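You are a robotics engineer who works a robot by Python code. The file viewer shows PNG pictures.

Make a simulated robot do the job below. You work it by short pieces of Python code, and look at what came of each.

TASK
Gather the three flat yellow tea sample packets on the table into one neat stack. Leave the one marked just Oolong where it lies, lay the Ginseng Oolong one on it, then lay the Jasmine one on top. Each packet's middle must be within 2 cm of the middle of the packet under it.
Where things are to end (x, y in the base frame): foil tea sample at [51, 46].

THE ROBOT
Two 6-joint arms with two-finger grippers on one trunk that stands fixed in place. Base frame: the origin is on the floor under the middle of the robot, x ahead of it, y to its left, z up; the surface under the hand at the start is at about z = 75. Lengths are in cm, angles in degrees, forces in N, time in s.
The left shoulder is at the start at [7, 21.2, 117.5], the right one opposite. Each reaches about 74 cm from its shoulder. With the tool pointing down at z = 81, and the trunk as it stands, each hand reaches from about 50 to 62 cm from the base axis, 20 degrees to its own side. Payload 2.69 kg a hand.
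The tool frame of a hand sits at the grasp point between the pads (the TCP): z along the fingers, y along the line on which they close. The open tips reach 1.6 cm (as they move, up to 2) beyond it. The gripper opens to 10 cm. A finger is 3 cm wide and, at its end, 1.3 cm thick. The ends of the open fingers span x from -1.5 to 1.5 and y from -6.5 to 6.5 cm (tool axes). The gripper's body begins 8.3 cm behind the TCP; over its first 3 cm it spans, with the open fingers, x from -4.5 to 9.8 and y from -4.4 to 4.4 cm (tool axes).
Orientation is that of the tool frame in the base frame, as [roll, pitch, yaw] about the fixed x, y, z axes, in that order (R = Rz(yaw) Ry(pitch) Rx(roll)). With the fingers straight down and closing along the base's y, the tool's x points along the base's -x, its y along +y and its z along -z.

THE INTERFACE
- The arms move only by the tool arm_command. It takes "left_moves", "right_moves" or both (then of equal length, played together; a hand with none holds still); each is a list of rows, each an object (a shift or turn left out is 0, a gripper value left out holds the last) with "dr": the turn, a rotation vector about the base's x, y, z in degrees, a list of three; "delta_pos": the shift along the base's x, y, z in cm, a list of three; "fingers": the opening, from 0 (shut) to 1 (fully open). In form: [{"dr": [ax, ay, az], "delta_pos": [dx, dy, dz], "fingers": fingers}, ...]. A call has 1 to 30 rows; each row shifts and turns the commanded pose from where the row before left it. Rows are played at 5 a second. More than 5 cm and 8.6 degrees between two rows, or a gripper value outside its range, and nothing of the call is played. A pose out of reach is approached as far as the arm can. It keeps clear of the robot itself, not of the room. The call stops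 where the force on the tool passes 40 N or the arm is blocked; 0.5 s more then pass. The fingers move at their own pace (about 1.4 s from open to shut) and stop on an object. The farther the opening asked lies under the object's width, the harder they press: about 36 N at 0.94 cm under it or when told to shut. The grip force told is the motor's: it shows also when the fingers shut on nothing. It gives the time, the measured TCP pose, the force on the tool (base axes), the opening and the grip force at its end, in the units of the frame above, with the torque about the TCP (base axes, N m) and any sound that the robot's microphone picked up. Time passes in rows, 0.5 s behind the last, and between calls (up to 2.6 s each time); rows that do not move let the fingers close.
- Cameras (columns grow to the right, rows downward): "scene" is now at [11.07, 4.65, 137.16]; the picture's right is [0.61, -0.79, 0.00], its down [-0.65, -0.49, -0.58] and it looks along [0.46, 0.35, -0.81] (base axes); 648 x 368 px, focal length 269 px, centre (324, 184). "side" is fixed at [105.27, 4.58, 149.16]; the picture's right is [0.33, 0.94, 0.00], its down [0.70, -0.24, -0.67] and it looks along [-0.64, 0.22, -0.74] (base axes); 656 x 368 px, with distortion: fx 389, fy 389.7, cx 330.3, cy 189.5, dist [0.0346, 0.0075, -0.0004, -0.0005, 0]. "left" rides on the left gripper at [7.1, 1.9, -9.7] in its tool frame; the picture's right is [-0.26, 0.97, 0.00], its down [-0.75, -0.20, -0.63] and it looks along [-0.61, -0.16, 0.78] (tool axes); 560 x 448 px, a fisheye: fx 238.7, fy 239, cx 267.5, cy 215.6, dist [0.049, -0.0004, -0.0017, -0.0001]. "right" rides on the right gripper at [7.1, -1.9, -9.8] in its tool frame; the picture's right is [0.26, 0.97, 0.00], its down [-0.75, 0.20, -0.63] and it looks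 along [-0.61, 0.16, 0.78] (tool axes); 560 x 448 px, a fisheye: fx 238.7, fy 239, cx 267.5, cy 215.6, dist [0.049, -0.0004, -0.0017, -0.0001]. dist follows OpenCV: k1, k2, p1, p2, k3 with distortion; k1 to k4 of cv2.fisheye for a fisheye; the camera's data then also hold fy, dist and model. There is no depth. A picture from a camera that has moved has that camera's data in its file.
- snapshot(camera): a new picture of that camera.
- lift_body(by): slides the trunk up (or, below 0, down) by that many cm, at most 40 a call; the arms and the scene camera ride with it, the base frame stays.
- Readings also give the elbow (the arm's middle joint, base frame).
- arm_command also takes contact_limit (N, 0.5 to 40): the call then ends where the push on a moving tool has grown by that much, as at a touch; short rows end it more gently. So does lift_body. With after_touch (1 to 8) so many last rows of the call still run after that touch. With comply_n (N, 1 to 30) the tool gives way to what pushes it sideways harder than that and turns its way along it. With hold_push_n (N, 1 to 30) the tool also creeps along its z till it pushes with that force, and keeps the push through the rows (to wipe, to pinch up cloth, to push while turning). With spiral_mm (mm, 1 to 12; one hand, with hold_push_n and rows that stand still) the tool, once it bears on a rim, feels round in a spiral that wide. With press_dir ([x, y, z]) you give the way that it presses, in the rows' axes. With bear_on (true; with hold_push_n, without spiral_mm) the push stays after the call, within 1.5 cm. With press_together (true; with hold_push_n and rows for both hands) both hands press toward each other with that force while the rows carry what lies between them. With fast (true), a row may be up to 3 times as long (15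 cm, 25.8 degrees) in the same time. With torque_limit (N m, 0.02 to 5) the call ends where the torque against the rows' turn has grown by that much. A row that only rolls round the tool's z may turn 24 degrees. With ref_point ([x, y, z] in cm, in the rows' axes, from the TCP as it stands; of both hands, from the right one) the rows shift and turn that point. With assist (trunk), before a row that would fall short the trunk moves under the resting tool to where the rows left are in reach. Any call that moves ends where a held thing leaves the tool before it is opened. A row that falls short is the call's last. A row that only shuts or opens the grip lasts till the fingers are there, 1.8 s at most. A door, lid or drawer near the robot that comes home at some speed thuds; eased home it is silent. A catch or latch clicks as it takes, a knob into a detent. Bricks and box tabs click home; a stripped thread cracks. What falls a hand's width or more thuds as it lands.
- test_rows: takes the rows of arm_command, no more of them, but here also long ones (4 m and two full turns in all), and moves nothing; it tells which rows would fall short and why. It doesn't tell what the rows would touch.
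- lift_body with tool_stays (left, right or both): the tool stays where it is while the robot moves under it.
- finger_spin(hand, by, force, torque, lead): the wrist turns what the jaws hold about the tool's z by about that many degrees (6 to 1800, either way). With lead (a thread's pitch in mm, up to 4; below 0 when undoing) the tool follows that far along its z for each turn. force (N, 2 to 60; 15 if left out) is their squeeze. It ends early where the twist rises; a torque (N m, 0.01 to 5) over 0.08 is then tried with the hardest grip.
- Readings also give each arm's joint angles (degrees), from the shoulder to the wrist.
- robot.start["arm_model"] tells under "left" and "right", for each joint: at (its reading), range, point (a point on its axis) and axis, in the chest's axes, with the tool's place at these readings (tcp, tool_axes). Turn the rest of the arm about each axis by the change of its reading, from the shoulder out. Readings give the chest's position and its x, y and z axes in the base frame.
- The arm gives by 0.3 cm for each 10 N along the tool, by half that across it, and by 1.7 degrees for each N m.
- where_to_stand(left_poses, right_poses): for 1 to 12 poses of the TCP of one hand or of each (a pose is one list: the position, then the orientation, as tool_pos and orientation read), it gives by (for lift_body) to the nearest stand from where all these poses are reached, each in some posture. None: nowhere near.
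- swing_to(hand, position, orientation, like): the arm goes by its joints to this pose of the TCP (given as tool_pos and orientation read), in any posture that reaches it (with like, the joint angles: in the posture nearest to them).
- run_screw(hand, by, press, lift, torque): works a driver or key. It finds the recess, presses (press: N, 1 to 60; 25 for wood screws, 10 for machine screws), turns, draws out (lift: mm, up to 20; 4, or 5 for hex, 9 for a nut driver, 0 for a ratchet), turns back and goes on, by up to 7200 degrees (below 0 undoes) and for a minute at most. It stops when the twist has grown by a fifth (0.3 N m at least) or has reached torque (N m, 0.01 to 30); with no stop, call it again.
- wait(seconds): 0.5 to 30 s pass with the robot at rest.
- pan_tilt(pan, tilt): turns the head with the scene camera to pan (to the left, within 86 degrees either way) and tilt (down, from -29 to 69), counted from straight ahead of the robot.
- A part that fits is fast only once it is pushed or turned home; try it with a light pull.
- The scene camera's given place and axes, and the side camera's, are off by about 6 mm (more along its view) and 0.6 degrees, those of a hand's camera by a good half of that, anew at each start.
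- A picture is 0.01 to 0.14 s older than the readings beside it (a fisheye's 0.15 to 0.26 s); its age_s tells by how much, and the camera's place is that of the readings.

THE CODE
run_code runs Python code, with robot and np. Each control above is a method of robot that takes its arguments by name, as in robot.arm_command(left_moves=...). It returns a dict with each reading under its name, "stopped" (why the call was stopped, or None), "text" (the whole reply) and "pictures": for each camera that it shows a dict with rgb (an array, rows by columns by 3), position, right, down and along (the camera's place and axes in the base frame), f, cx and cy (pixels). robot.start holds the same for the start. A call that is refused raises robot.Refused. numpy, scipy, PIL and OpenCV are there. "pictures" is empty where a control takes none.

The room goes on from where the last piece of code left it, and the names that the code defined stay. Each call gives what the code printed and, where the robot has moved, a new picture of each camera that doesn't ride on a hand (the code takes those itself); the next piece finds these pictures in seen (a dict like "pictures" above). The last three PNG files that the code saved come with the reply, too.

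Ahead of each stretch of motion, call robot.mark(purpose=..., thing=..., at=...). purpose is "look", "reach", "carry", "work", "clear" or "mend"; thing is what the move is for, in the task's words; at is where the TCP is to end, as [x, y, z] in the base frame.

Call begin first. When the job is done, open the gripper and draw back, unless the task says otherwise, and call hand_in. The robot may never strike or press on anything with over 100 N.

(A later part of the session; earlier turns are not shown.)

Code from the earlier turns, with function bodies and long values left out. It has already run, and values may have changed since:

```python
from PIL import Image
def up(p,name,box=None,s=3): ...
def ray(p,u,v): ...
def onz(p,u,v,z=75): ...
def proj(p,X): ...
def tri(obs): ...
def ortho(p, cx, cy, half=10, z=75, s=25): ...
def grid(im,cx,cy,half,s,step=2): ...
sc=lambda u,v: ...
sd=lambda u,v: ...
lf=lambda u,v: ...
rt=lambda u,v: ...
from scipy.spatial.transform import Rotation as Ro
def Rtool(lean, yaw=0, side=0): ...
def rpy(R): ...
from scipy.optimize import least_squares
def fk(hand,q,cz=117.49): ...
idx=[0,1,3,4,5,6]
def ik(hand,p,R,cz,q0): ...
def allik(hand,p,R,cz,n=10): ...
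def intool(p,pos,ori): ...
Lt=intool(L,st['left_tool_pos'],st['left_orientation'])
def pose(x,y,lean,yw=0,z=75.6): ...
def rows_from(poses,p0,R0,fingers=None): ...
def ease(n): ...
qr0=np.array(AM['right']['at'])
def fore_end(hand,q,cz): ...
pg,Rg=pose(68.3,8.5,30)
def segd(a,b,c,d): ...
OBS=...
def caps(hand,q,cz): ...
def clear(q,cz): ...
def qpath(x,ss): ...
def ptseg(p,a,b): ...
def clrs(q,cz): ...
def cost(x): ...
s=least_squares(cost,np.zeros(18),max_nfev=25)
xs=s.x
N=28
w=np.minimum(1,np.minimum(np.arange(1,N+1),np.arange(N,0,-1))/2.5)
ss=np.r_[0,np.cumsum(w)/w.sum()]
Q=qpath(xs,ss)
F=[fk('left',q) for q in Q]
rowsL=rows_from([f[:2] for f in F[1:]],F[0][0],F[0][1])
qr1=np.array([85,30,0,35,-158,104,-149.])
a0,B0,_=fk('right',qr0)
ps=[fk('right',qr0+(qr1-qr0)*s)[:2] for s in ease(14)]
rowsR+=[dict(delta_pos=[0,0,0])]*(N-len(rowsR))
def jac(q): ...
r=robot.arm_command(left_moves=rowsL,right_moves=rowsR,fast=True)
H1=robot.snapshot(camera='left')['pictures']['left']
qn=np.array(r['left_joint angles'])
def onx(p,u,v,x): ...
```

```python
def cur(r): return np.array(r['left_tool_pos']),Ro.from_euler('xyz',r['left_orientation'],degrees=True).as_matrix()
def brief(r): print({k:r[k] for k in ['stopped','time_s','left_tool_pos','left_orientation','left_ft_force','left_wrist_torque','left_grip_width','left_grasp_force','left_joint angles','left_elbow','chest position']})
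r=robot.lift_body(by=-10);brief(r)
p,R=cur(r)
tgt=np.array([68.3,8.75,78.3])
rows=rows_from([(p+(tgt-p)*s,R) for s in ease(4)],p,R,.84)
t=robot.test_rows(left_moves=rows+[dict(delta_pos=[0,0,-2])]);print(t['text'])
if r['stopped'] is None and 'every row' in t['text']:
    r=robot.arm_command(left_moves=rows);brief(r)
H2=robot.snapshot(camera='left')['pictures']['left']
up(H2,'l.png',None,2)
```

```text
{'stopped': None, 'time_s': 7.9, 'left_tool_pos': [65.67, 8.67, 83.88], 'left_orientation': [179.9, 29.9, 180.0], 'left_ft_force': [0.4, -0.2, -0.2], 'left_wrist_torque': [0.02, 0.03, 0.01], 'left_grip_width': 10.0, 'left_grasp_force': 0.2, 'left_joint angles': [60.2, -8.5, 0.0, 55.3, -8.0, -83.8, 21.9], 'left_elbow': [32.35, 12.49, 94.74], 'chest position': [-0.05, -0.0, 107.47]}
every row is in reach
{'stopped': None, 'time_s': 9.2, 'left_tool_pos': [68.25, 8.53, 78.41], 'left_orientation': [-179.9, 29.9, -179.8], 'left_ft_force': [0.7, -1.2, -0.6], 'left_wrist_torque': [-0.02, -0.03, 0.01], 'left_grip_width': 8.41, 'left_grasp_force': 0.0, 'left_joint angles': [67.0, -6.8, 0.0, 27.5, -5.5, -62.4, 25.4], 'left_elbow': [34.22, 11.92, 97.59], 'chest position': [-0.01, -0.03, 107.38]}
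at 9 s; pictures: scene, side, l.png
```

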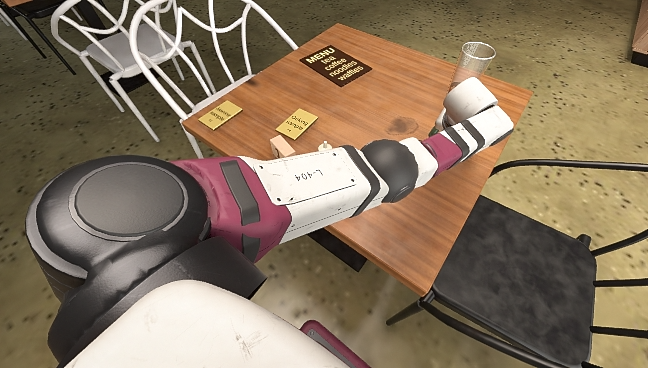

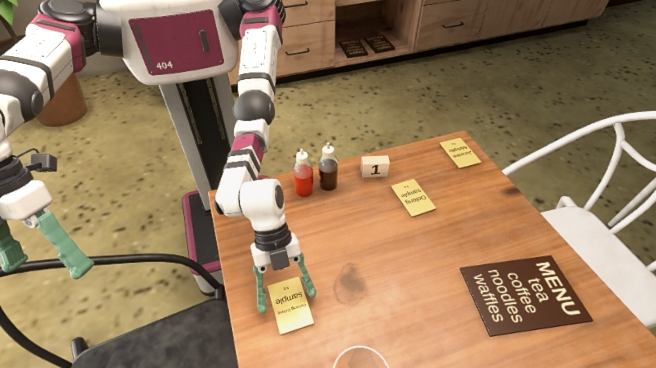

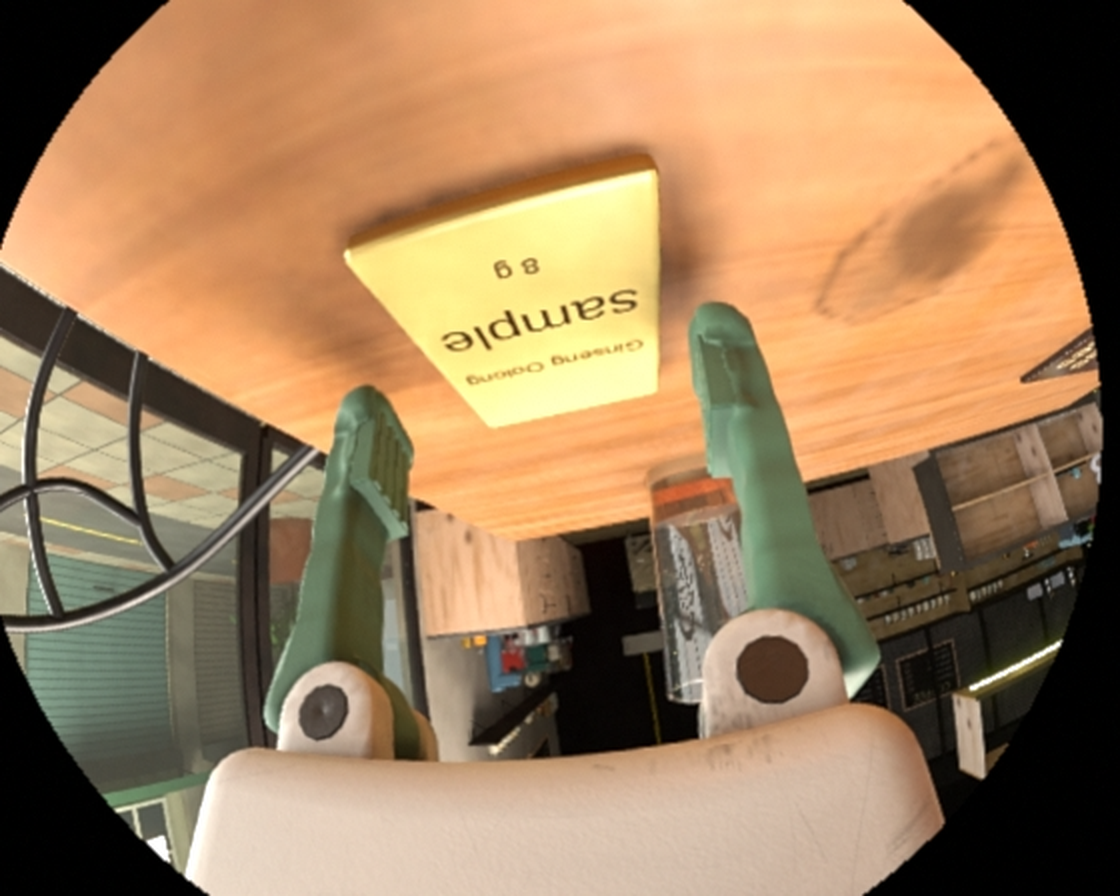

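```python
h=lambda P_,u,v:(P_,u/2-.5,v/2-.5)
for a,b in [((415,60),(345,256)),((558,18),(657,169)),((590,185),(657,393)),((484,212),(491,428))]:
    print(tri([h(H1,*a),h(H2,*b)]))
print(onz(*h(H2,653,155),75),onz(*h(H2,350,240),75))
Image.fromarray(grid(ortho(H2,68.6,8.7,9,75.4,40),68.6,8.7,9,40,1)).save('o.png')
up(seen['side'],'b.png',(235,240,345,345),9)
```

```text
(array([63.54,  5.78, 75.76]), [0.0015915281006736702, 0.001591528100680156])
(array([63.61, 12.51, 75.65]), [0.04834786860079558, 0.04834786860079777])
(array([74.23, 12.44, 75.71]), [0.03357642914439431, 0.03357642914440114])
(array([74.14,  5.78, 75.78]), [0.056330146570924486, 0.05633014657092667])
[63.77 12.56 75.  ] [63.79  5.68 75.  ]
at 9 s; pictures: o.png, b.png
```

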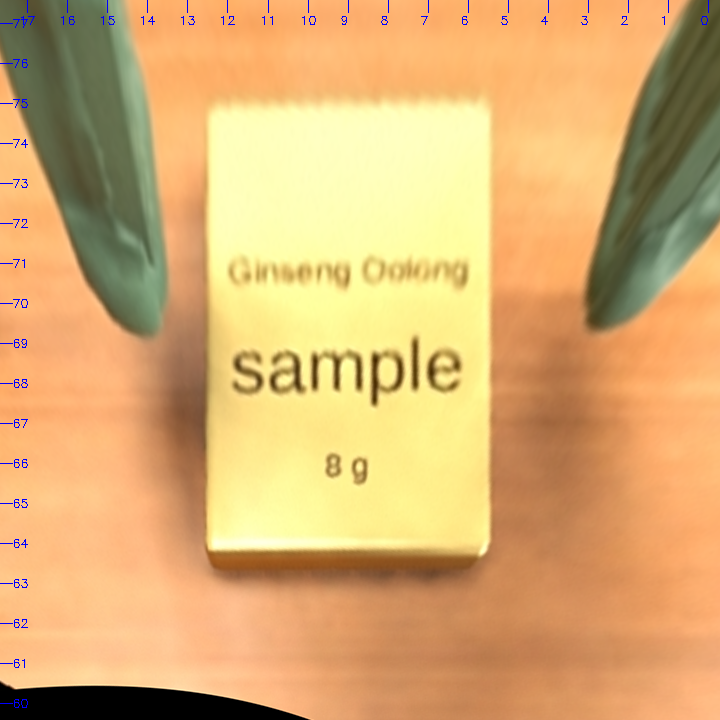

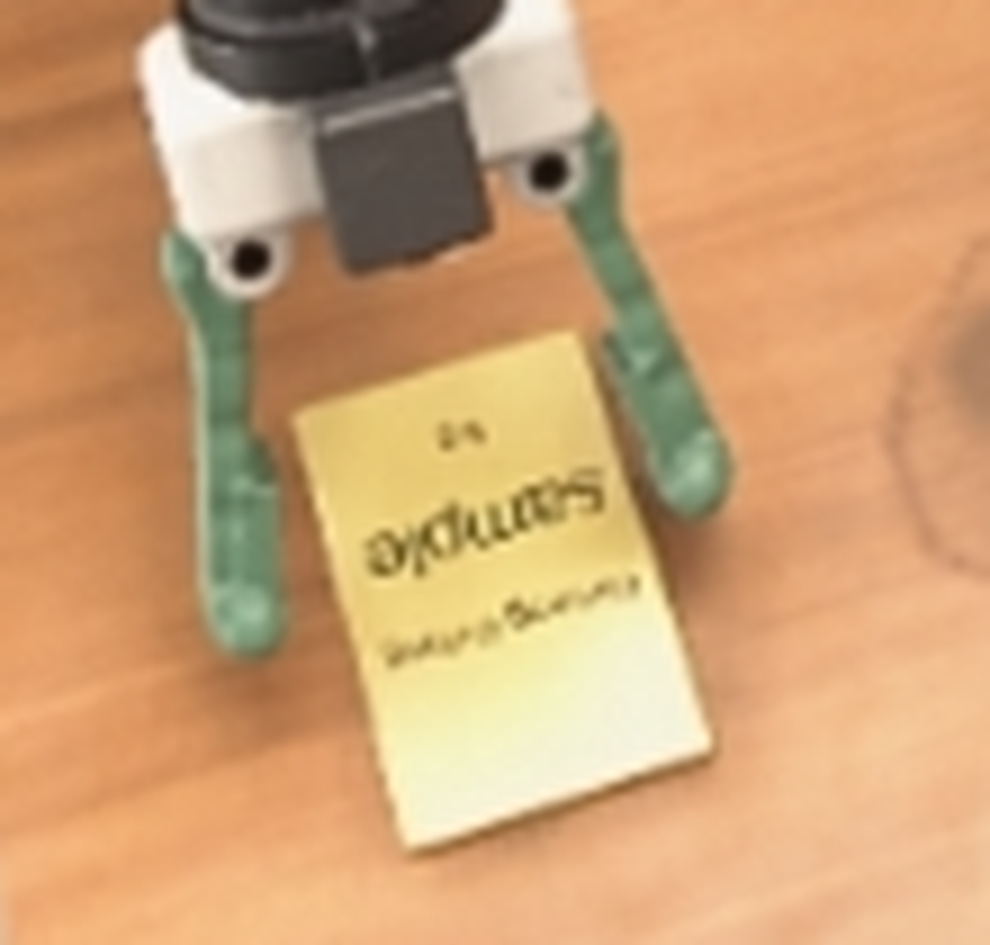

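```python
rows=[dict(delta_pos=[-.15,.15,-.4])]*2+[dict(delta_pos=[0,0,-.2])]*7
r=robot.arm_command(left_moves=rows,contact_limit=3.5);brief(r)
H3=robot.snapshot(camera='left')['pictures']['left']
up(H3,'l.png',(120,80,420,290),4)
```

```text
{'stopped': "stopped in row 7 (left hand): the force on the tool changed by as much as was asked; the commanded pose now lies on the row's line, as far along as the tool got", 'time_s': 11.1, 'left_tool_pos': [68.01, 8.84, 77.06], 'left_orientation': [180.0, 30.1, -180.0], 'left_ft_force': [0.7, 0.6, -0.1], 'left_wrist_torque': [0.01, 0.02, -0.01], 'left_grip_width': 8.41, 'left_grasp_force': 0.1, 'left_joint angles': [65.7, -6.9, 0.0, 26.9, -6.0, -60.5, 25.3], 'left_elbow': [33.74, 11.93, 97.02], 'chest position': [-0.03, -0.03, 107.37]}
at 11 s; pictures: scene, side, l.png
```

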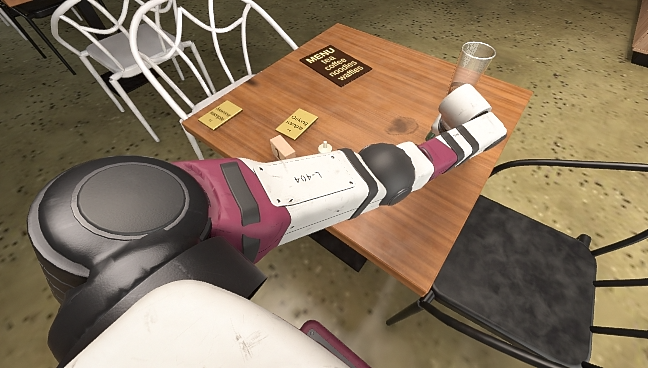

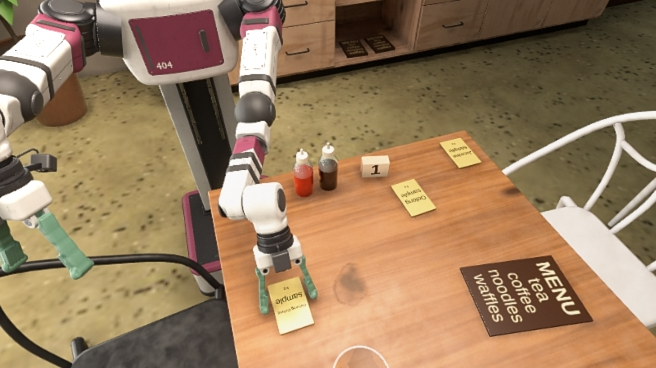

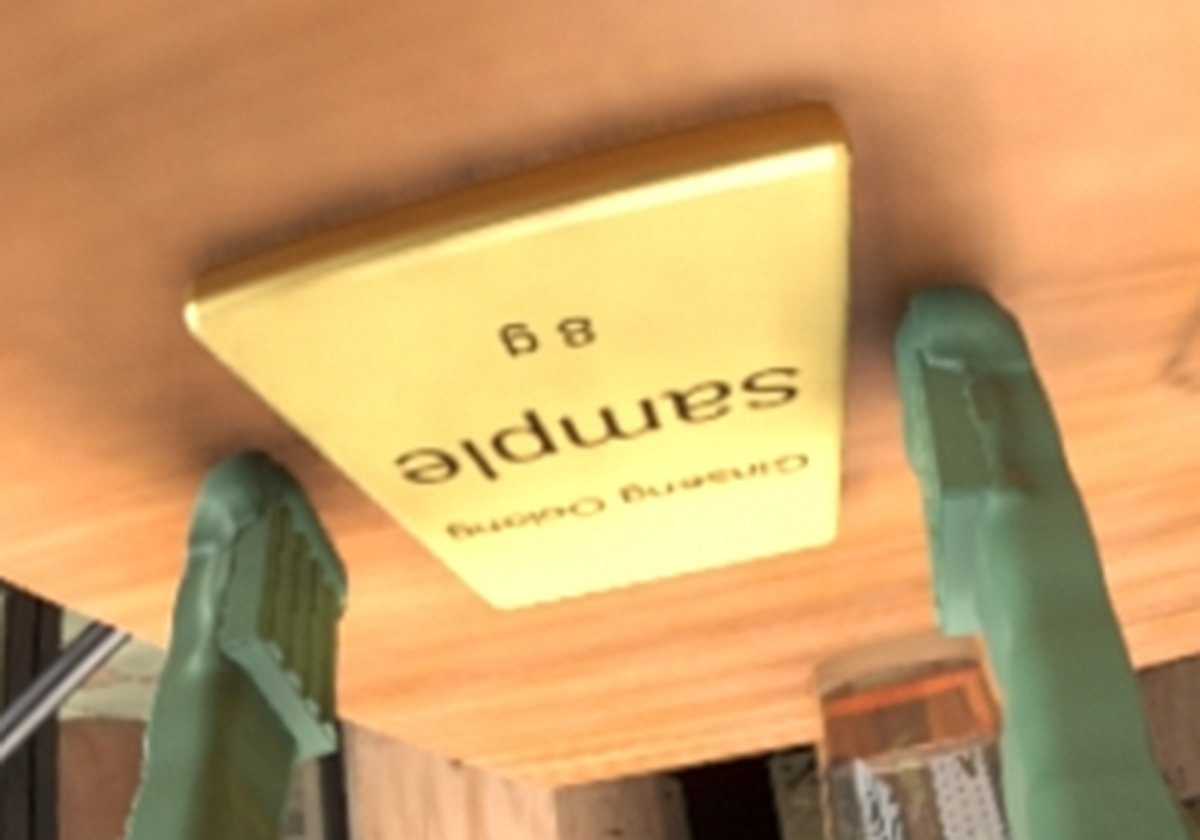

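```python
r=robot.arm_command(left_moves=[dict(fingers=.62),dict(fingers=.62)]);brief(r)
H4=robot.snapshot(camera='left')['pictures']['left'];r_grip=r
up(H4,'l.png',(120,80,420,290),4)
```

```text
{'stopped': None, 'time_s': 12.5, 'left_tool_pos': [67.94, 8.86, 77.16], 'left_orientation': [180.0, 30.1, 179.9], 'left_ft_force': [0.4, 0.0, 1.9], 'left_wrist_torque': [0.02, 0.0, -0.01], 'left_grip_width': 7.01, 'left_grasp_force': 24.4, 'left_joint angles': [65.4, -6.9, 0.0, 27.7, -6.1, -60.9, 25.2], 'left_elbow': [33.85, 12.21, 96.84], 'chest position': [-0.06, -0.05, 107.38]}
at 13 s; pictures: scene, side, l.png
```

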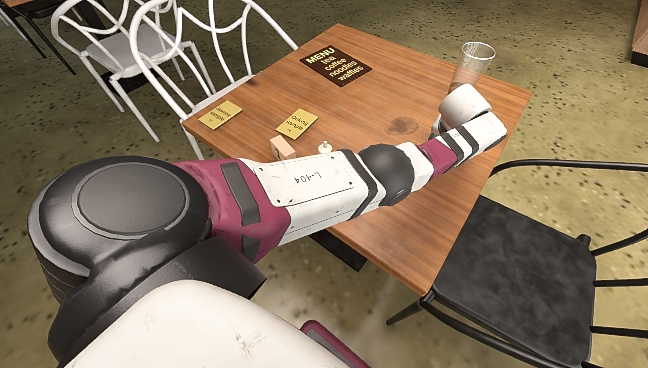

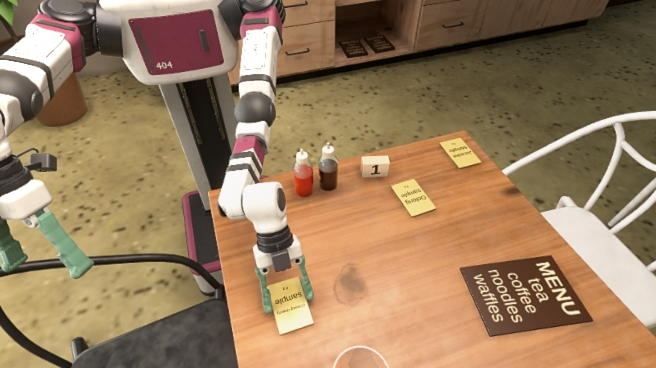

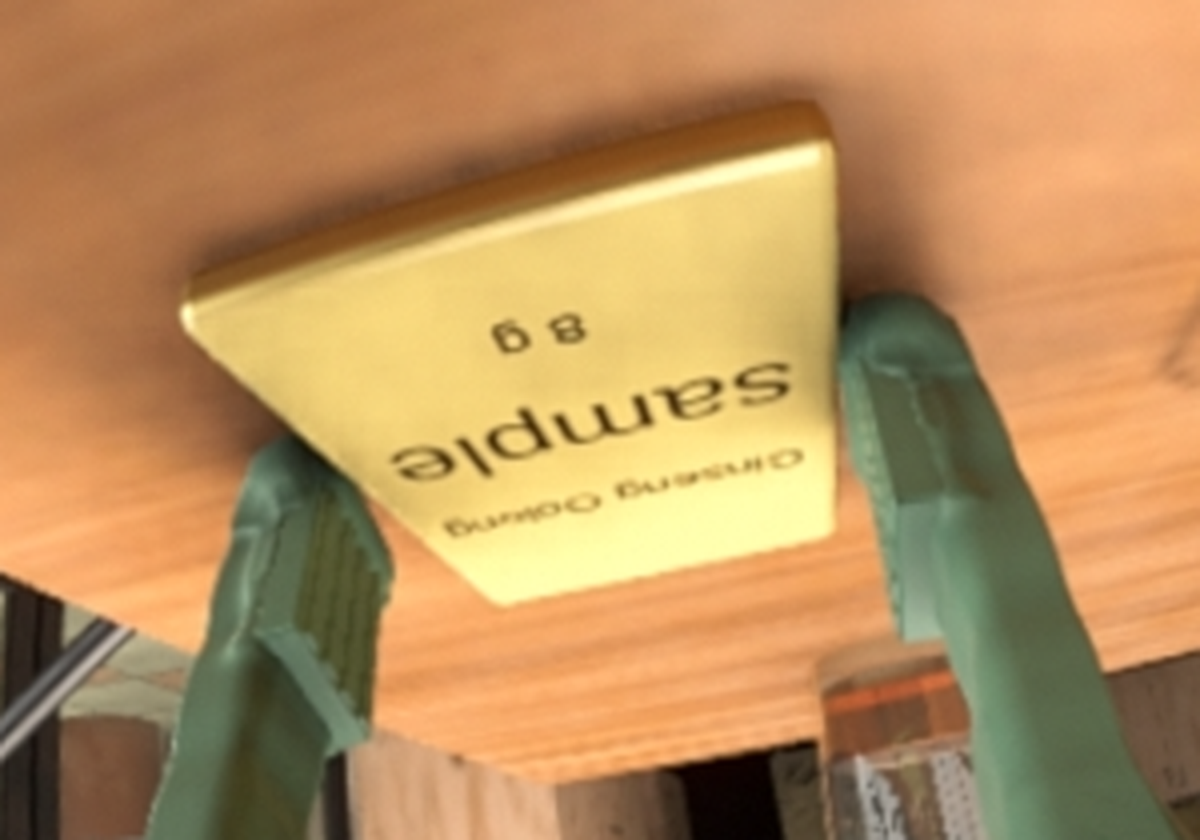

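```python
def bez(ctrl,n,ramp=2.5):
    from scipy.special import comb
    ctrl=np.array(ctrl,float);m=len(ctrl)-1;t=np.linspace(0,1,400)
    B=sum(comb(m,k)*(t**k*(1-t)**(m-k))[:,None]*ctrl[k] for k in range(m+1))
    s=np.r_[0,np.cumsum(np.linalg.norm(np.diff(B,axis=0),axis=1))]
    w=np.minimum(1,np.minimum(np.arange(1,n+1),np.arange(n,0,-1))/ramp);u=np.cumsum(w)/w.sum()
    return np.stack([np.interp(u*s[-1],s,B[:,i]) for i in range(3)],1),u
def plan(r,ctrl,Rend,n,ramp=3,fingers=None,show=True):
    p,R=cur(r);pts,u=bez([p]+list(ctrl),n,ramp)
    rv=Ro.from_matrix(Rend@R.T).as_rotvec()
    ps=[(a,Ro.from_rotvec(rv*s).as_matrix()@R) for a,s in zip(pts,u)]
    q=np.array(r['left_joint angles']);cz=r['chest position'][2]
    if show:
      for a,B in ps:
        q,e=ik('left',a,B,cz,q);print(a.round(1),q.round(0),round(e,2),'elb',fk('left',q,cz)[2][3].round(0),'clr',round(clear(q,cz),1))
    rows=rows_from(ps,p,R,fingers);print('max step',max(np.linalg.norm(x['delta_pos']) for x in rows))
    return rows
rows=plan(r,[(68,8.9,90),(70,18,92),(69,44,92),(52,46,90),(50.3,45.5,82)],Rtool(30,2.5),24)
print(robot.test_rows(left_moves=rows+[dict(delta_pos=[0,0,-4.5])])['text'])
```

```text
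[67.9  8.9 78. ] [ 65.  -7.   0.  31.  -6. -64.  25.] 0.0 elb [34. 12. 97.] clr 3.6
[68.   9.  79.6] [ 65.  -7.   0.  36.  -6. -68.  24.] 0.0 elb [34. 12. 97.] clr 3.7
[68.1  9.6 82.1] [ 65.  -6.   0.  41.  -5. -73.  23.] 0.0 elb [34. 13. 97.] clr 3.7
[68.2 10.8 84.3] [ 65.  -4.   0.  45.  -3. -78.  21.] 0.0 elb [34. 14. 97.] clr 3.4
[68.3 12.5 86.1] [ 66.  -2.   0.  49.  -1. -82.  20.] 0.0 elb [35. 15. 97.] clr 3.0
[68.4 14.6 87.5] [ 65.   1.   0.  52.   1. -85.  18.] 0.0 elb [35. 16. 97.] clr 2.4
[68.3 16.8 88.5] [ 65.   4.   0.  55.   3. -87.  16.] 0.0 elb [35. 17. 97.] clr 1.9
[68.1 19.2 89.2] [ 64.   7.   0.  58.   6. -89.  15.] 0.0 elb [35. 19. 97.] clr 1.5
[67.8 21.6 89.8] [ 63.  10.   0.  60.   8. -91.  13.] 0.0 elb [35. 21. 97.] clr 1.4
[67.4 24.1 90.2] [ 62.  13.   0.  63.  11. -93.  12.] 0.0 elb [35. 22. 97.] clr 1.5
[66.8 26.5 90.4] [ 60.  17.   0.  65.  14. -94.  11.] 0.0 elb [35. 24. 97.] clr 1.3
[66.1 28.9 90.6] [ 58.  20.   0.  68.  17. -95.  10.] 0.0 elb [35. 26. 96.] clr 1.0
[65.3 31.2 90.6] [ 56.  23.   0.  70.  20. -96.   9.] 0.0 elb [34. 28. 96.] clr 1.2
[64.3 33.5 90.6] [ 54.  27.   0.  73.  23. -97.   9.] 0.0 elb [33. 30. 96.] clr 1.7
[63.2 35.7 90.4] [ 52.  30.   0.  76.  26. -97.   9.] 0.0 elb [32. 32. 95.] clr 2.8
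[61.9 37.8 90.1] [ 49.  34.   0.  79.  30. -98.   9.] 0.0 elb [31. 34. 95.] clr 4.1
[60.4 39.8 89.7] [ 45.  37.   0.  82.  34. -97.   9.] 0.0 elb [29. 36. 95.] clr 5.5
[58.7 41.6 89.1] [ 41.  41.   0.  86.  38. -97.  10.] 0.0 elb [28. 38. 94.] clr 7.2
[56.9 43.1 88.4] [ 36.  45.   0.  90.  42. -95.  12.] 0.0 elb [25. 39. 94.] clr 9.1
[55.  44.3 87.3] [ 31.  48.   0.  94.  45. -93.  14.] 0.0 elb [23. 41. 93.] clr 10.6
[53.  45.1 86. ] [ 25.  51.   0.  98.  48. -90.  15.] 0.0 elb [21. 43. 93.] clr 11.2
[51.3 45.5 84.2] [ 20.  53.   0. 101.  49. -87.  17.] 0.0 elb [18. 43. 92.] clr 10.7
[50.5 45.5 82.8] [ 17.  52.   0. 102.  48. -85.  17.] 0.0 elb [17. 43. 92.] clr 9.9
[50.3 45.5 82. ] [ 16.  52.   0. 102.  47. -84.  17.] 0.0 elb [17. 43. 91.] clr 9.3
max step 2.495456973734151
every row is in reach
at 13 s; pictures: scene, side
```

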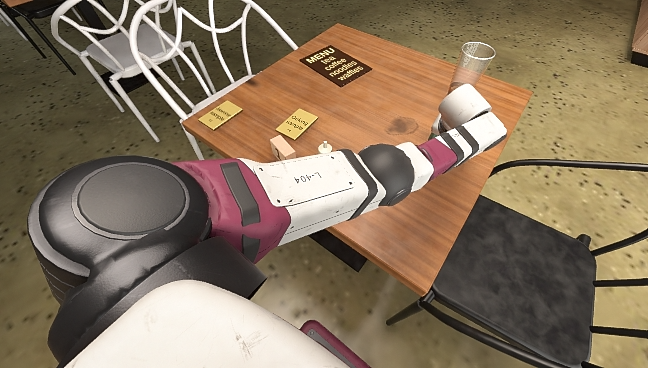

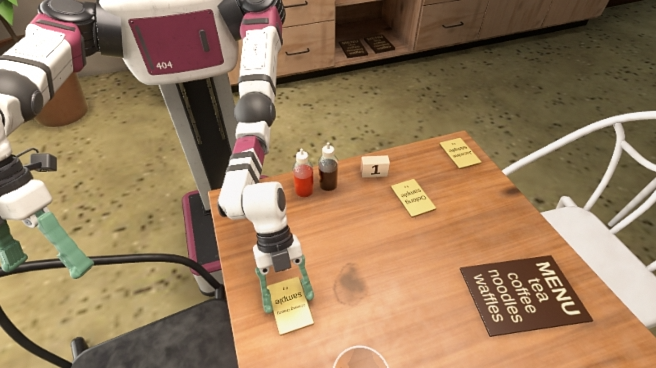

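```python
rows=plan(r,[(68,8.9,92),(77,14,98),(76,45,95),(54,46,90),(50.3,45.5,82)],Rtool(30,2.5),24)
print(robot.test_rows(left_moves=rows+[dict(delta_pos=[0,0,-4.5])])['text'])
```

```text
[68.   8.9 78.1] [ 65.  -7.   0.  32.  -6. -64.  25.] 0.0 elb [34. 12. 97.] clr 3.6
[68.1  9.  80. ] [ 65.  -7.   0.  35.  -6. -68.  24.] 0.0 elb [34. 12. 97.] clr 3.9
[68.5  9.3 82.8] [ 67.  -5.   0.  38.  -4. -73.  23.] 0.0 elb [34. 13. 98.] clr 4.4
[69.1 10.1 85.4] [ 70.  -4.   0.  38.  -2. -76.  22.] 0.0 elb [35. 13. 99.] clr 5.0
[69.9 11.4 87.8] [ 73.  -1.   0.  37.   1. -77.  21.] 0.0 elb [ 36.  14. 101.] clr 6.0
[70.6 13.3 89.8] [ 76.   2.   0.  34.   4. -77.  19.] 0.0 elb [ 36.  15. 103.] clr 7.1
[71.2 15.6 91.3] [ 79.   5.   0.  31.   6. -77.  17.] 0.0 elb [ 37.  16. 104.] clr 8.1
[71.6 18.2 92.4] [ 80.   8.   0.  29.   9. -77.  14.] 0.0 elb [ 37.  17. 105.] clr 8.9
[71.7 20.9 93.1] [ 80.  12.   0.  29.  11. -77.  11.] 0.0 elb [ 38.  19. 106.] clr 9.2
[71.6 23.7 93.6] [ 79.  15.   0.  31.  13. -79.   9.] 0.0 elb [ 38.  20. 106.] clr 9.1
[71.1 26.5 93.7] [ 77.  18.   0.  35.  15. -81.   7.] 0.0 elb [ 37.  22. 105.] clr 8.6
[70.4 29.2 93.7] [ 74.  21.   0.  39.  17. -83.   5.] 0.0 elb [ 37.  24. 104.] clr 7.6
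[69.4 31.9 93.5] [ 71.  24.   0.  45.  19. -86.   4.] 0.0 elb [ 37.  26. 103.] clr 6.4
[68.2 34.4 93.1] [ 67.  27.   0.  51.  22. -88.   3.] 0.0 elb [ 36.  28. 102.] clr 5.4
[66.7 36.7 92.6] [ 63.  30.   0.  57.  25. -91.   3.] 0.0 elb [ 35.  30. 100.] clr 4.8
[65.  38.9 91.9] [ 58.  33.   0.  63.  28. -93.   3.] 0.0 elb [33. 32. 99.] clr 4.8
[63.1 40.7 91. ] [ 53.  37.   0.  70.  32. -94.   4.] 0.0 elb [32. 34. 97.] clr 5.6
[61.  42.4 90. ] [ 47.  40.   0.  76.  36. -94.   6.] 0.0 elb [30. 37. 96.] clr 7.2
[58.7 43.7 88.9] [ 41.  44.   0.  83.  40. -94.   8.] 0.0 elb [27. 39. 95.] clr 8.6
[56.4 44.6 87.6] [ 35.  47.   0.  89.  43. -93.  11.] 0.0 elb [25. 40. 94.] clr 10.2
[54.1 45.3 86.1] [ 28.  50.   0.  95.  46. -90.  13.] 0.0 elb [22. 42. 93.] clr 10.9
[52.  45.5 84.3] [ 22.  52.   0.  99.  48. -87.  16.] 0.0 elb [19. 43. 92.] clr 10.6
[50.8 45.5 82.8] [ 18.  52.   0. 102.  47. -85.  17.] 0.0 elb [17. 43. 92.] clr 9.9
[50.3 45.5 82. ] [ 16.  52.   0. 102.  47. -84.  17.] 0.0 elb [17. 43. 91.] clr 9.3
max step 2.828206017822096
every row is in reach
at 13 s; pictures: scene, side
```

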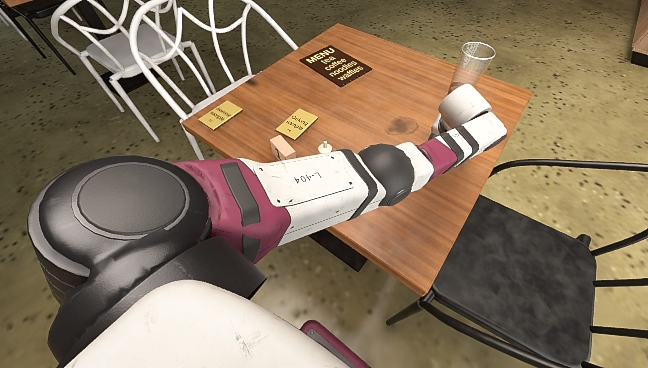

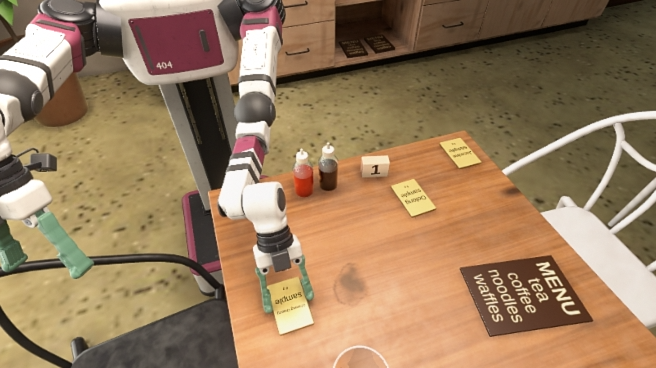

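```python
robot.mark(purpose='carry',thing='Ginseng Oolong tea sample packet',at=[50.3,45.5,77.7])
r=robot.arm_command(left_moves=rows[:2]);brief(r)
H5=robot.snapshot(camera='left')['pictures']['left']
up(H5,'l.png',(120,80,420,290),4)
```

```text
{'stopped': None, 'time_s': 13.4, 'left_tool_pos': [68.01, 9.01, 79.78], 'left_orientation': [-179.9, 29.9, -179.9], 'left_ft_force': [-0.1, -0.5, 0.2], 'left_wrist_torque': [0.01, 0.01, 0.01], 'left_grip_width': 7.01, 'left_grasp_force': 24.4, 'left_joint angles': [64.8, -6.5, 0.0, 35.6, -5.5, -68.3, 23.9], 'left_elbow': [33.66, 12.51, 96.63], 'chest position': [-0.02, -0.03, 107.38]}
at 13 s; pictures: scene, side, l.png
```

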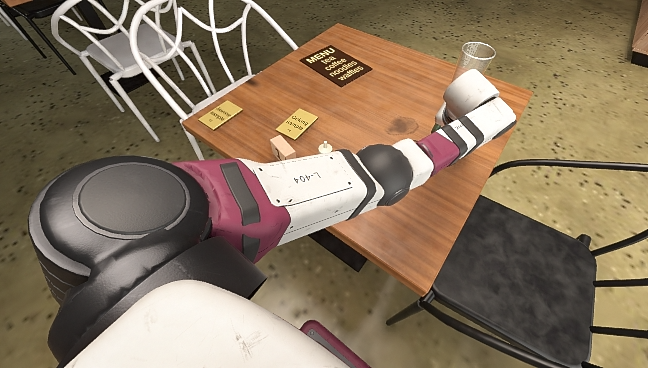

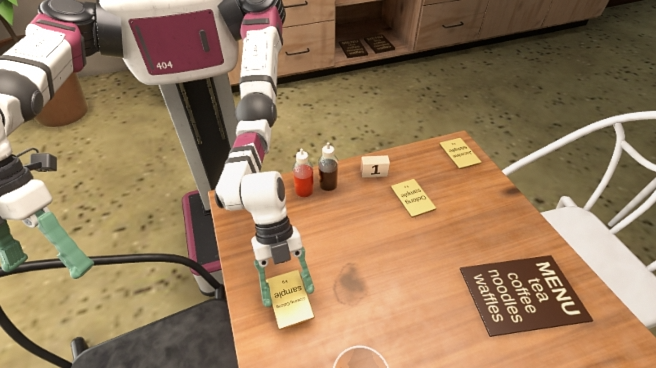

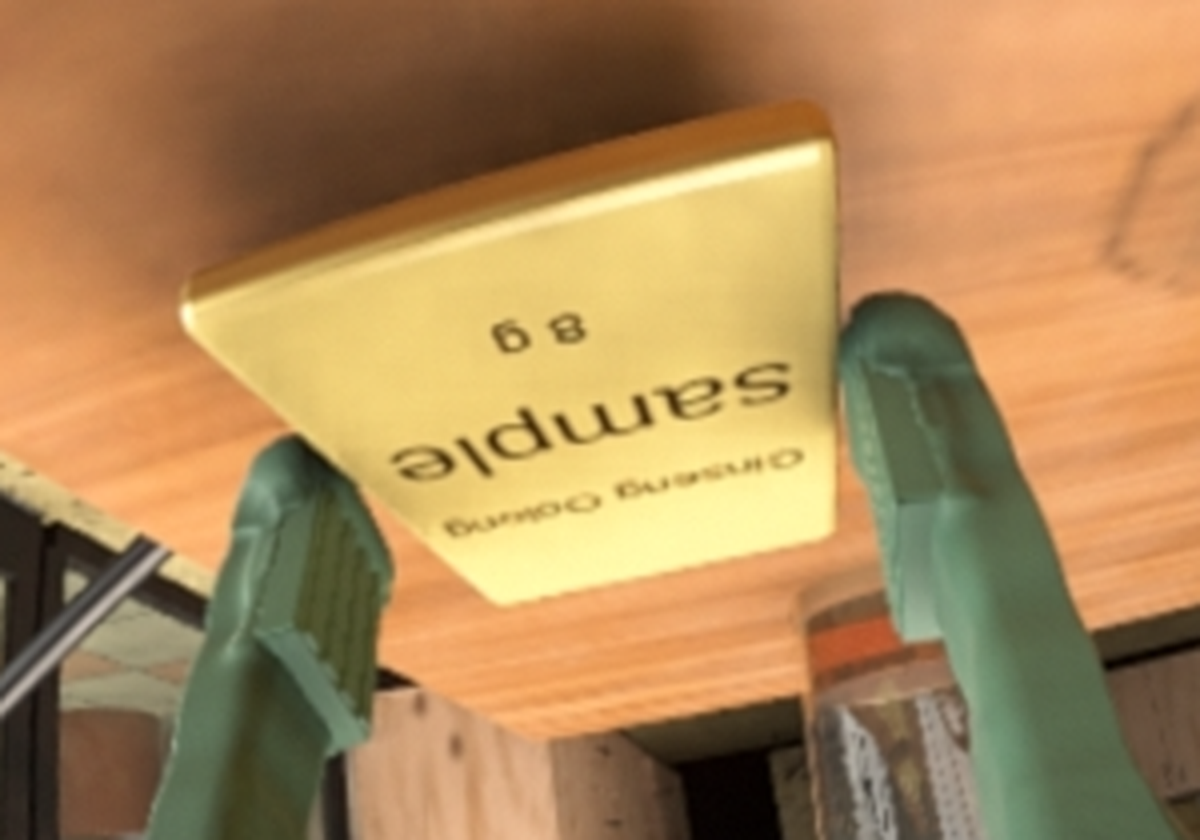

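```python
r=robot.arm_command(left_moves=rows[2:]);brief(r)
H6=robot.snapshot(camera='left')['pictures']['left']
up(H6,'l.png',None,2)
zh=75.7+r['left_tool_pos'][2]-77.16
Image.fromarray(np.hstack([grid(ortho(H6,49,45,11,z,35),49,45,11,35,1) for z in (75.7,zh)])).save('o.png')
```

```text
{'stopped': None, 'time_s': 18.1, 'left_tool_pos': [50.27, 45.58, 81.8], 'left_orientation': [179.7, 30.0, -177.5], 'left_ft_force': [0.1, -0.3, -0.7], 'left_wrist_torque': [0.01, -0.01, 0.01], 'left_grip_width': 7.01, 'left_grasp_force': 24.3, 'left_joint angles': [16.1, 51.3, 0.0, 102.1, 46.3, -83.8, 16.4], 'left_elbow': [16.72, 43.19, 91.36], 'chest position': [-0.0, 0.01, 107.38]}
at 18 s; pictures: scene, side, l.png, o.png
```

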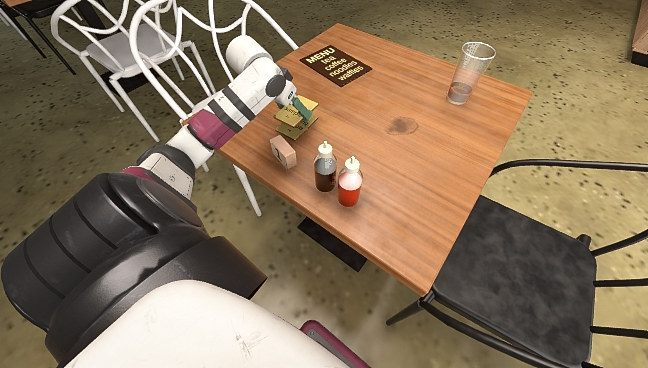

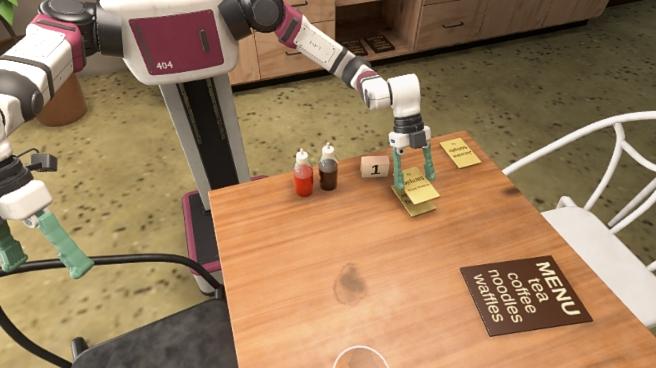

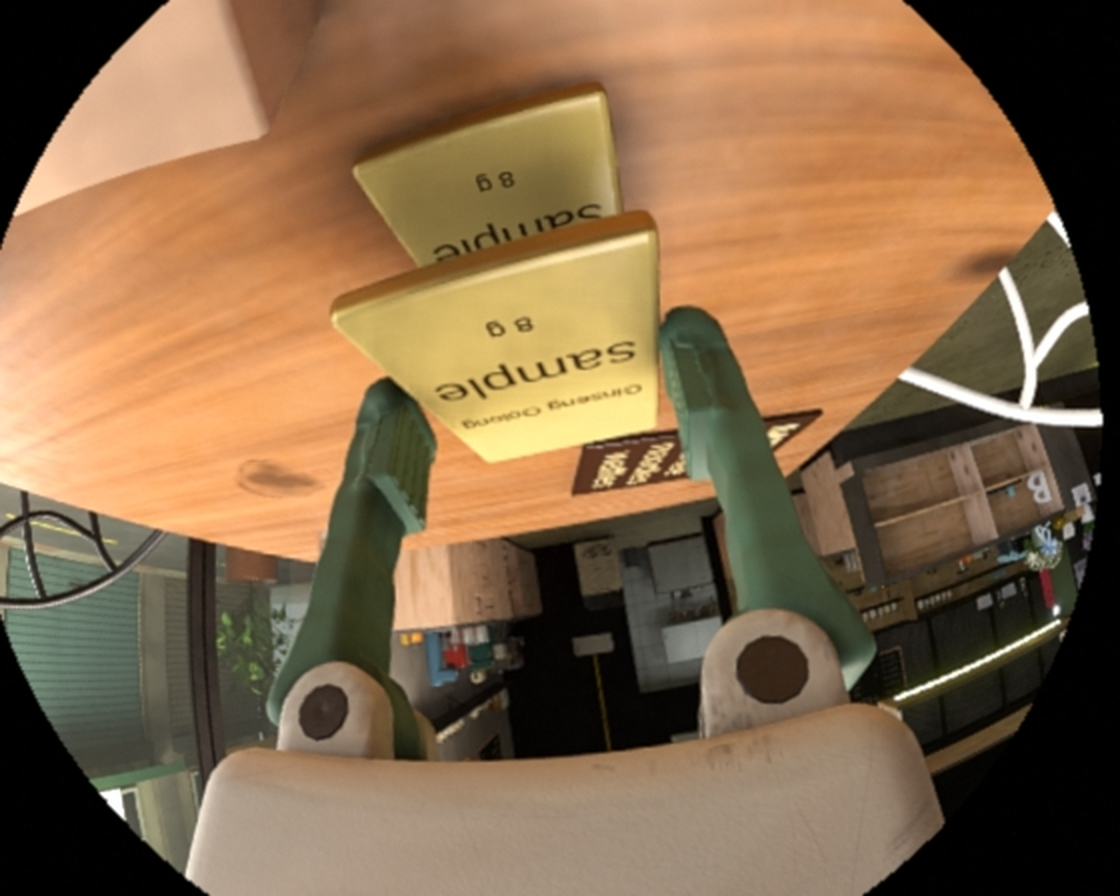

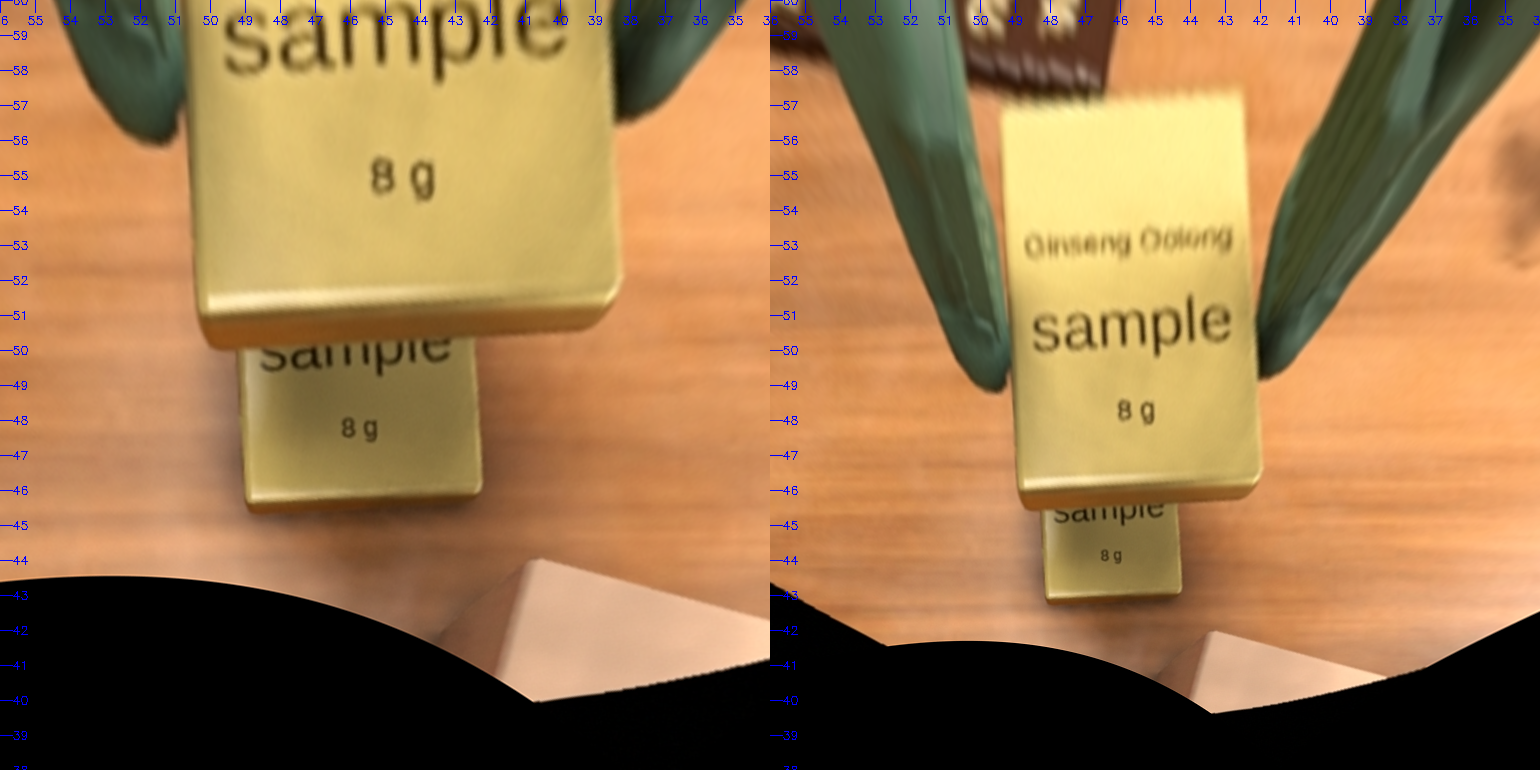

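```python
rows=[dict(delta_pos=[-.05,.03,-1.1])]*3+[dict(delta_pos=[0,0,-.2])]*7
r=robot.arm_command(left_moves=rows,contact_limit=3);brief(r)
H7=robot.snapshot(camera='left')['pictures']['left']
up(H7,'l.png',(100,60,420,290),4)
```

```text
{'stopped': "stopped in row 9 (left hand): the force on the tool changed by as much as was asked; the commanded pose now lies on the row's line, as far along as the tool got", 'time_s': 21.1, 'left_tool_pos': [50.05, 45.75, 77.88], 'left_orientation': [179.7, 30.0, -177.5], 'left_ft_force': [1.4, 0.2, 1.3], 'left_wrist_torque': [-0.01, -0.03, 0.03], 'left_grip_width': 7.01, 'left_grasp_force': 24.5, 'left_joint angles': [14.0, 46.9, 0.0, 98.2, 42.3, -79.5, 12.7], 'left_elbow': [16.22, 41.9, 89.2], 'chest position': [-0.03, -0.02, 107.38]}
at 21 s; pictures: scene, side, l.png
```

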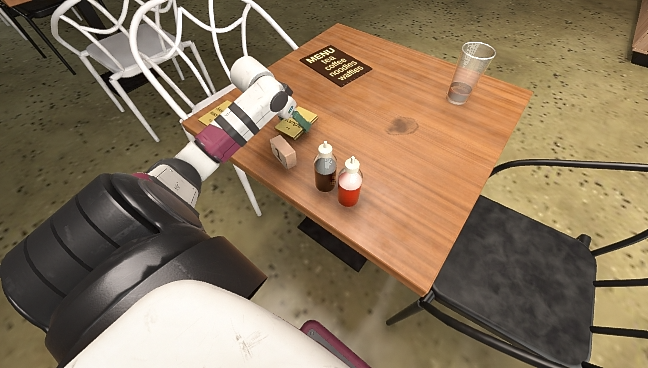

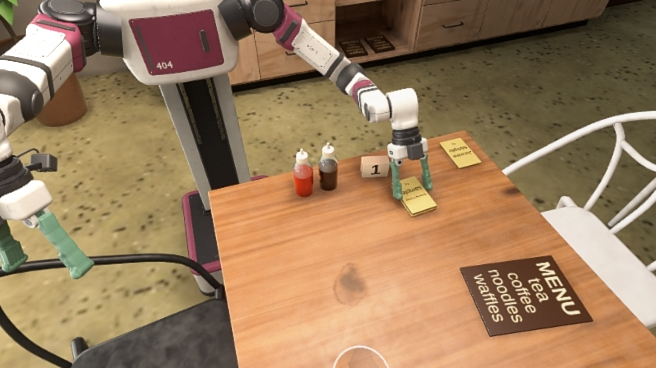

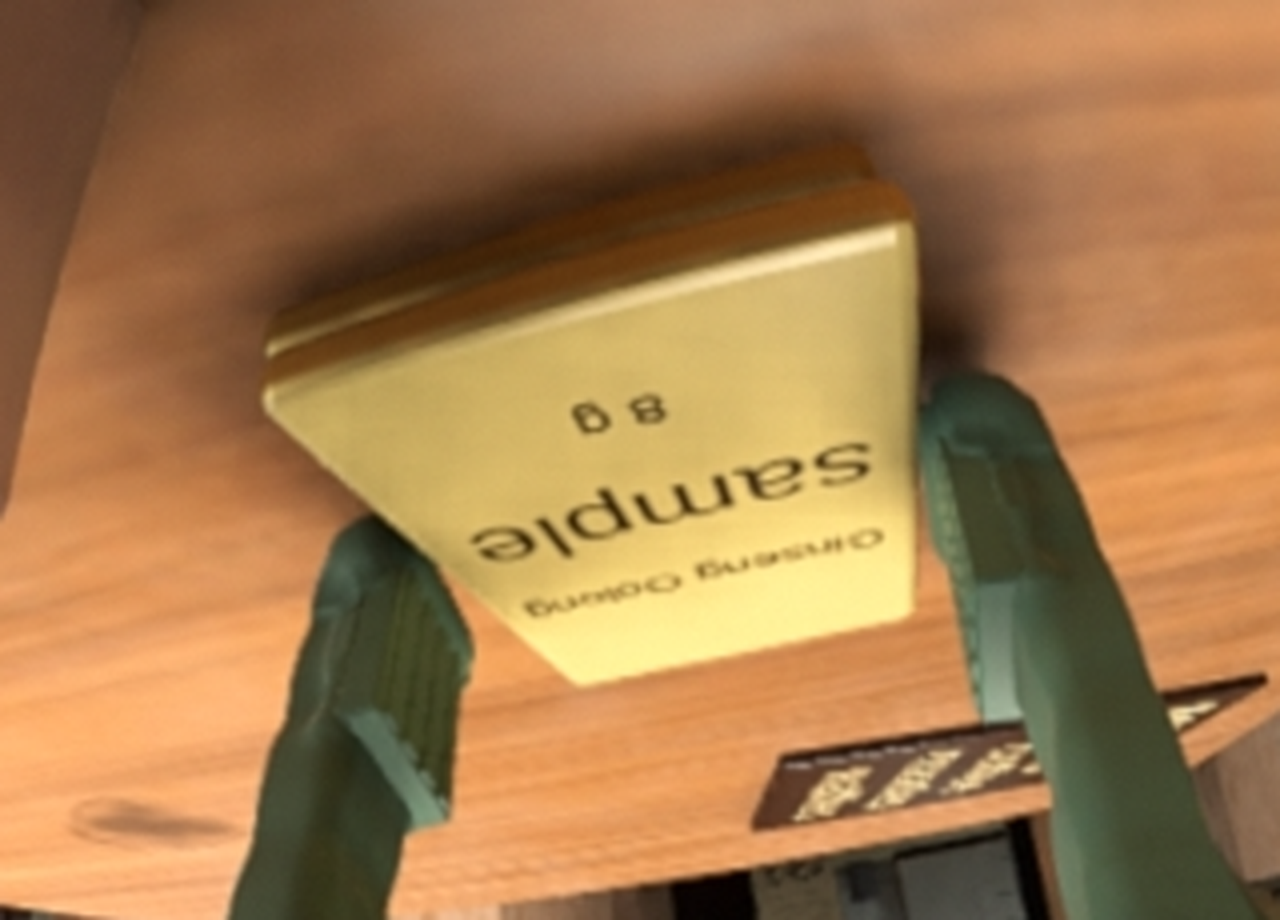

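```python
r_place=r
rows=plan(r,[(50.05,45.75,86),(49,52,86),(39.6,65.5,86),(39.6,65.5,78.8)],Rtool(30,0),13,fingers=.86)
print(robot.test_rows(left_moves=rows+[dict(delta_pos=[0,0,-2.2])])['text'])
```

```text
[50.  45.8 78.8] [ 14.  48.   0.  99.  43. -81.  14.] 0.0 elb [16. 42. 90.] clr 7.5
[50.  46.1 80.5] [ 15.  51.   0. 101.  46. -82.  15.] 0.0 elb [16. 43. 91.] clr 8.8
[49.6 47.4 82.8] [ 15.  57.   0. 102.  52. -81.  16.] 0.0 elb [16. 45. 93.] clr 11.3
[48.7 49.4 84.2] [ 13.  63.   0. 101.  58. -78.  15.] 0.0 elb [15. 47. 95.] clr 13.9
[47.7 51.8 84.8] [ 10.  69.   0.  98.  64. -73.  13.] 0.0 elb [13. 48. 98.] clr 16.3
[46.5 54.2 85. ] [  7.  73.   0.  96.  69. -69.  10.] 0.0 elb [ 12.  49. 100.] clr 18.6
[45.2 56.5 85. ] [  4.  77.   0.  92.  75. -65.   5.] 0.0 elb [ 11.  49. 101.] clr 20.7
[43.9 58.8 84.6] [  2.  79.   0.  88.  80. -62.  -1.] 0.0 elb [ 10.  49. 102.] clr 22.7
[42.5 61.  84. ] [  1.  81.   0.  83.  84. -60.  -7.] 0.0 elb [ 10.  50. 103.] clr 24.7
[41.2 63.1 82.9] [  1.  80.   0.  77.  87. -59. -14.] 0.0 elb [ 10.  50. 103.] clr 26.7
[40.1 64.8 81.3] [  2.  78.   0.  70.  89. -59. -21.] 0.0 elb [ 10.  49. 102.] clr 27.1
[39.7 65.4 79.7] [  3.  76.   0.  67.  88. -60. -25.] 0.0 elb [ 11.  49. 100.] clr 26.7
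[39.6 65.5 78.8] [  4.  74.   0.  65.  87. -60. -27.] 0.0 elb [ 11.  49. 100.] clr 26.4
max step 2.6624189043839577
every row is in reach
at 21 s; pictures: scene, side
```

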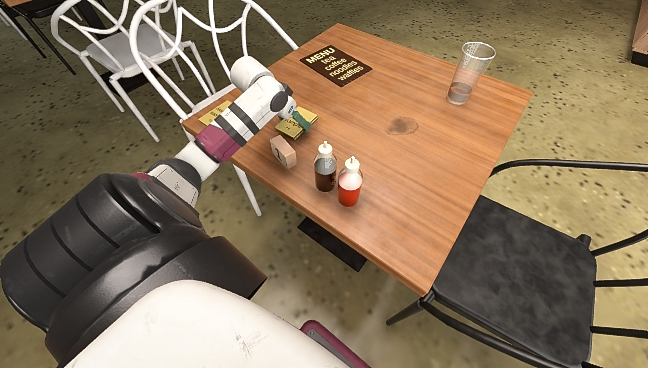

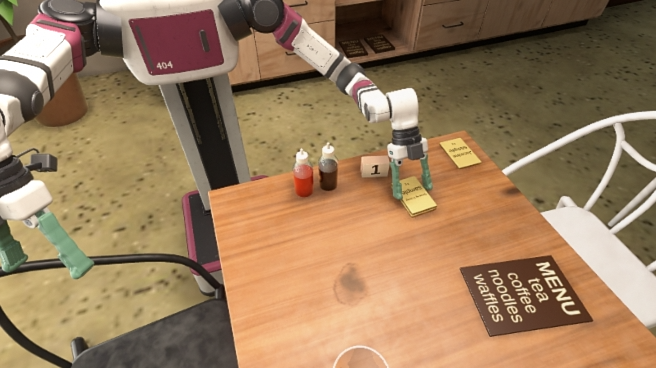

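```python
robot.mark(purpose='clear',thing='Ginseng Oolong tea sample packet',at=[50.05,45.75,77.9])
r=robot.arm_command(left_moves=[dict(fingers=.86)]);brief(r)
if r['left_grip_width']>8.2:
    robot.mark(purpose='reach',thing='Jasmine tea sample packet',at=[39.6,65.5,77.1])
    r=robot.arm_command(left_moves=rows);brief(r)
H8=robot.snapshot(camera='left')['pictures']['left']
up(H8,'l.png',None,2)
Image.fromarray(grid(ortho(H8,40.5,65.5,9,75.7,40),40.5,65.5,9,40,1)).save('o.png')
```

```text
{'stopped': None, 'time_s': 21.9, 'left_tool_pos': [50.22, 45.54, 78.01], 'left_orientation': [179.7, 30.0, -177.5], 'left_ft_force': [-0.8, 0.2, -0.6], 'left_wrist_torque': [0.0, 0.03, -0.01], 'left_grip_width': 8.55, 'left_grasp_force': 0.1, 'left_joint angles': [14.1, 46.6, 0.0, 98.1, 42.0, -79.6, 12.7], 'left_elbow': [16.19, 41.81, 89.35], 'chest position': [-0.01, -0.01, 107.38]}
{'stopped': None, 'time_s': 24.8, 'left_tool_pos': [39.56, 65.49, 78.82], 'left_orientation': [-179.3, 30.0, -179.8], 'left_ft_force': [1.0, -0.3, 0.1], 'left_wrist_torque': [-0.03, -0.03, -0.04], 'left_grip_width': 8.55, 'left_grasp_force': 0.0, 'left_joint angles': [5.2, 73.8, 0.0, 63.5, 87.4, -60.5, -27.9], 'left_elbow': [11.35, 48.87, 100.17], 'chest position': [-0.01, -0.0, 107.38]}
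at 25 s; pictures: scene, side, l.png, o.png
```

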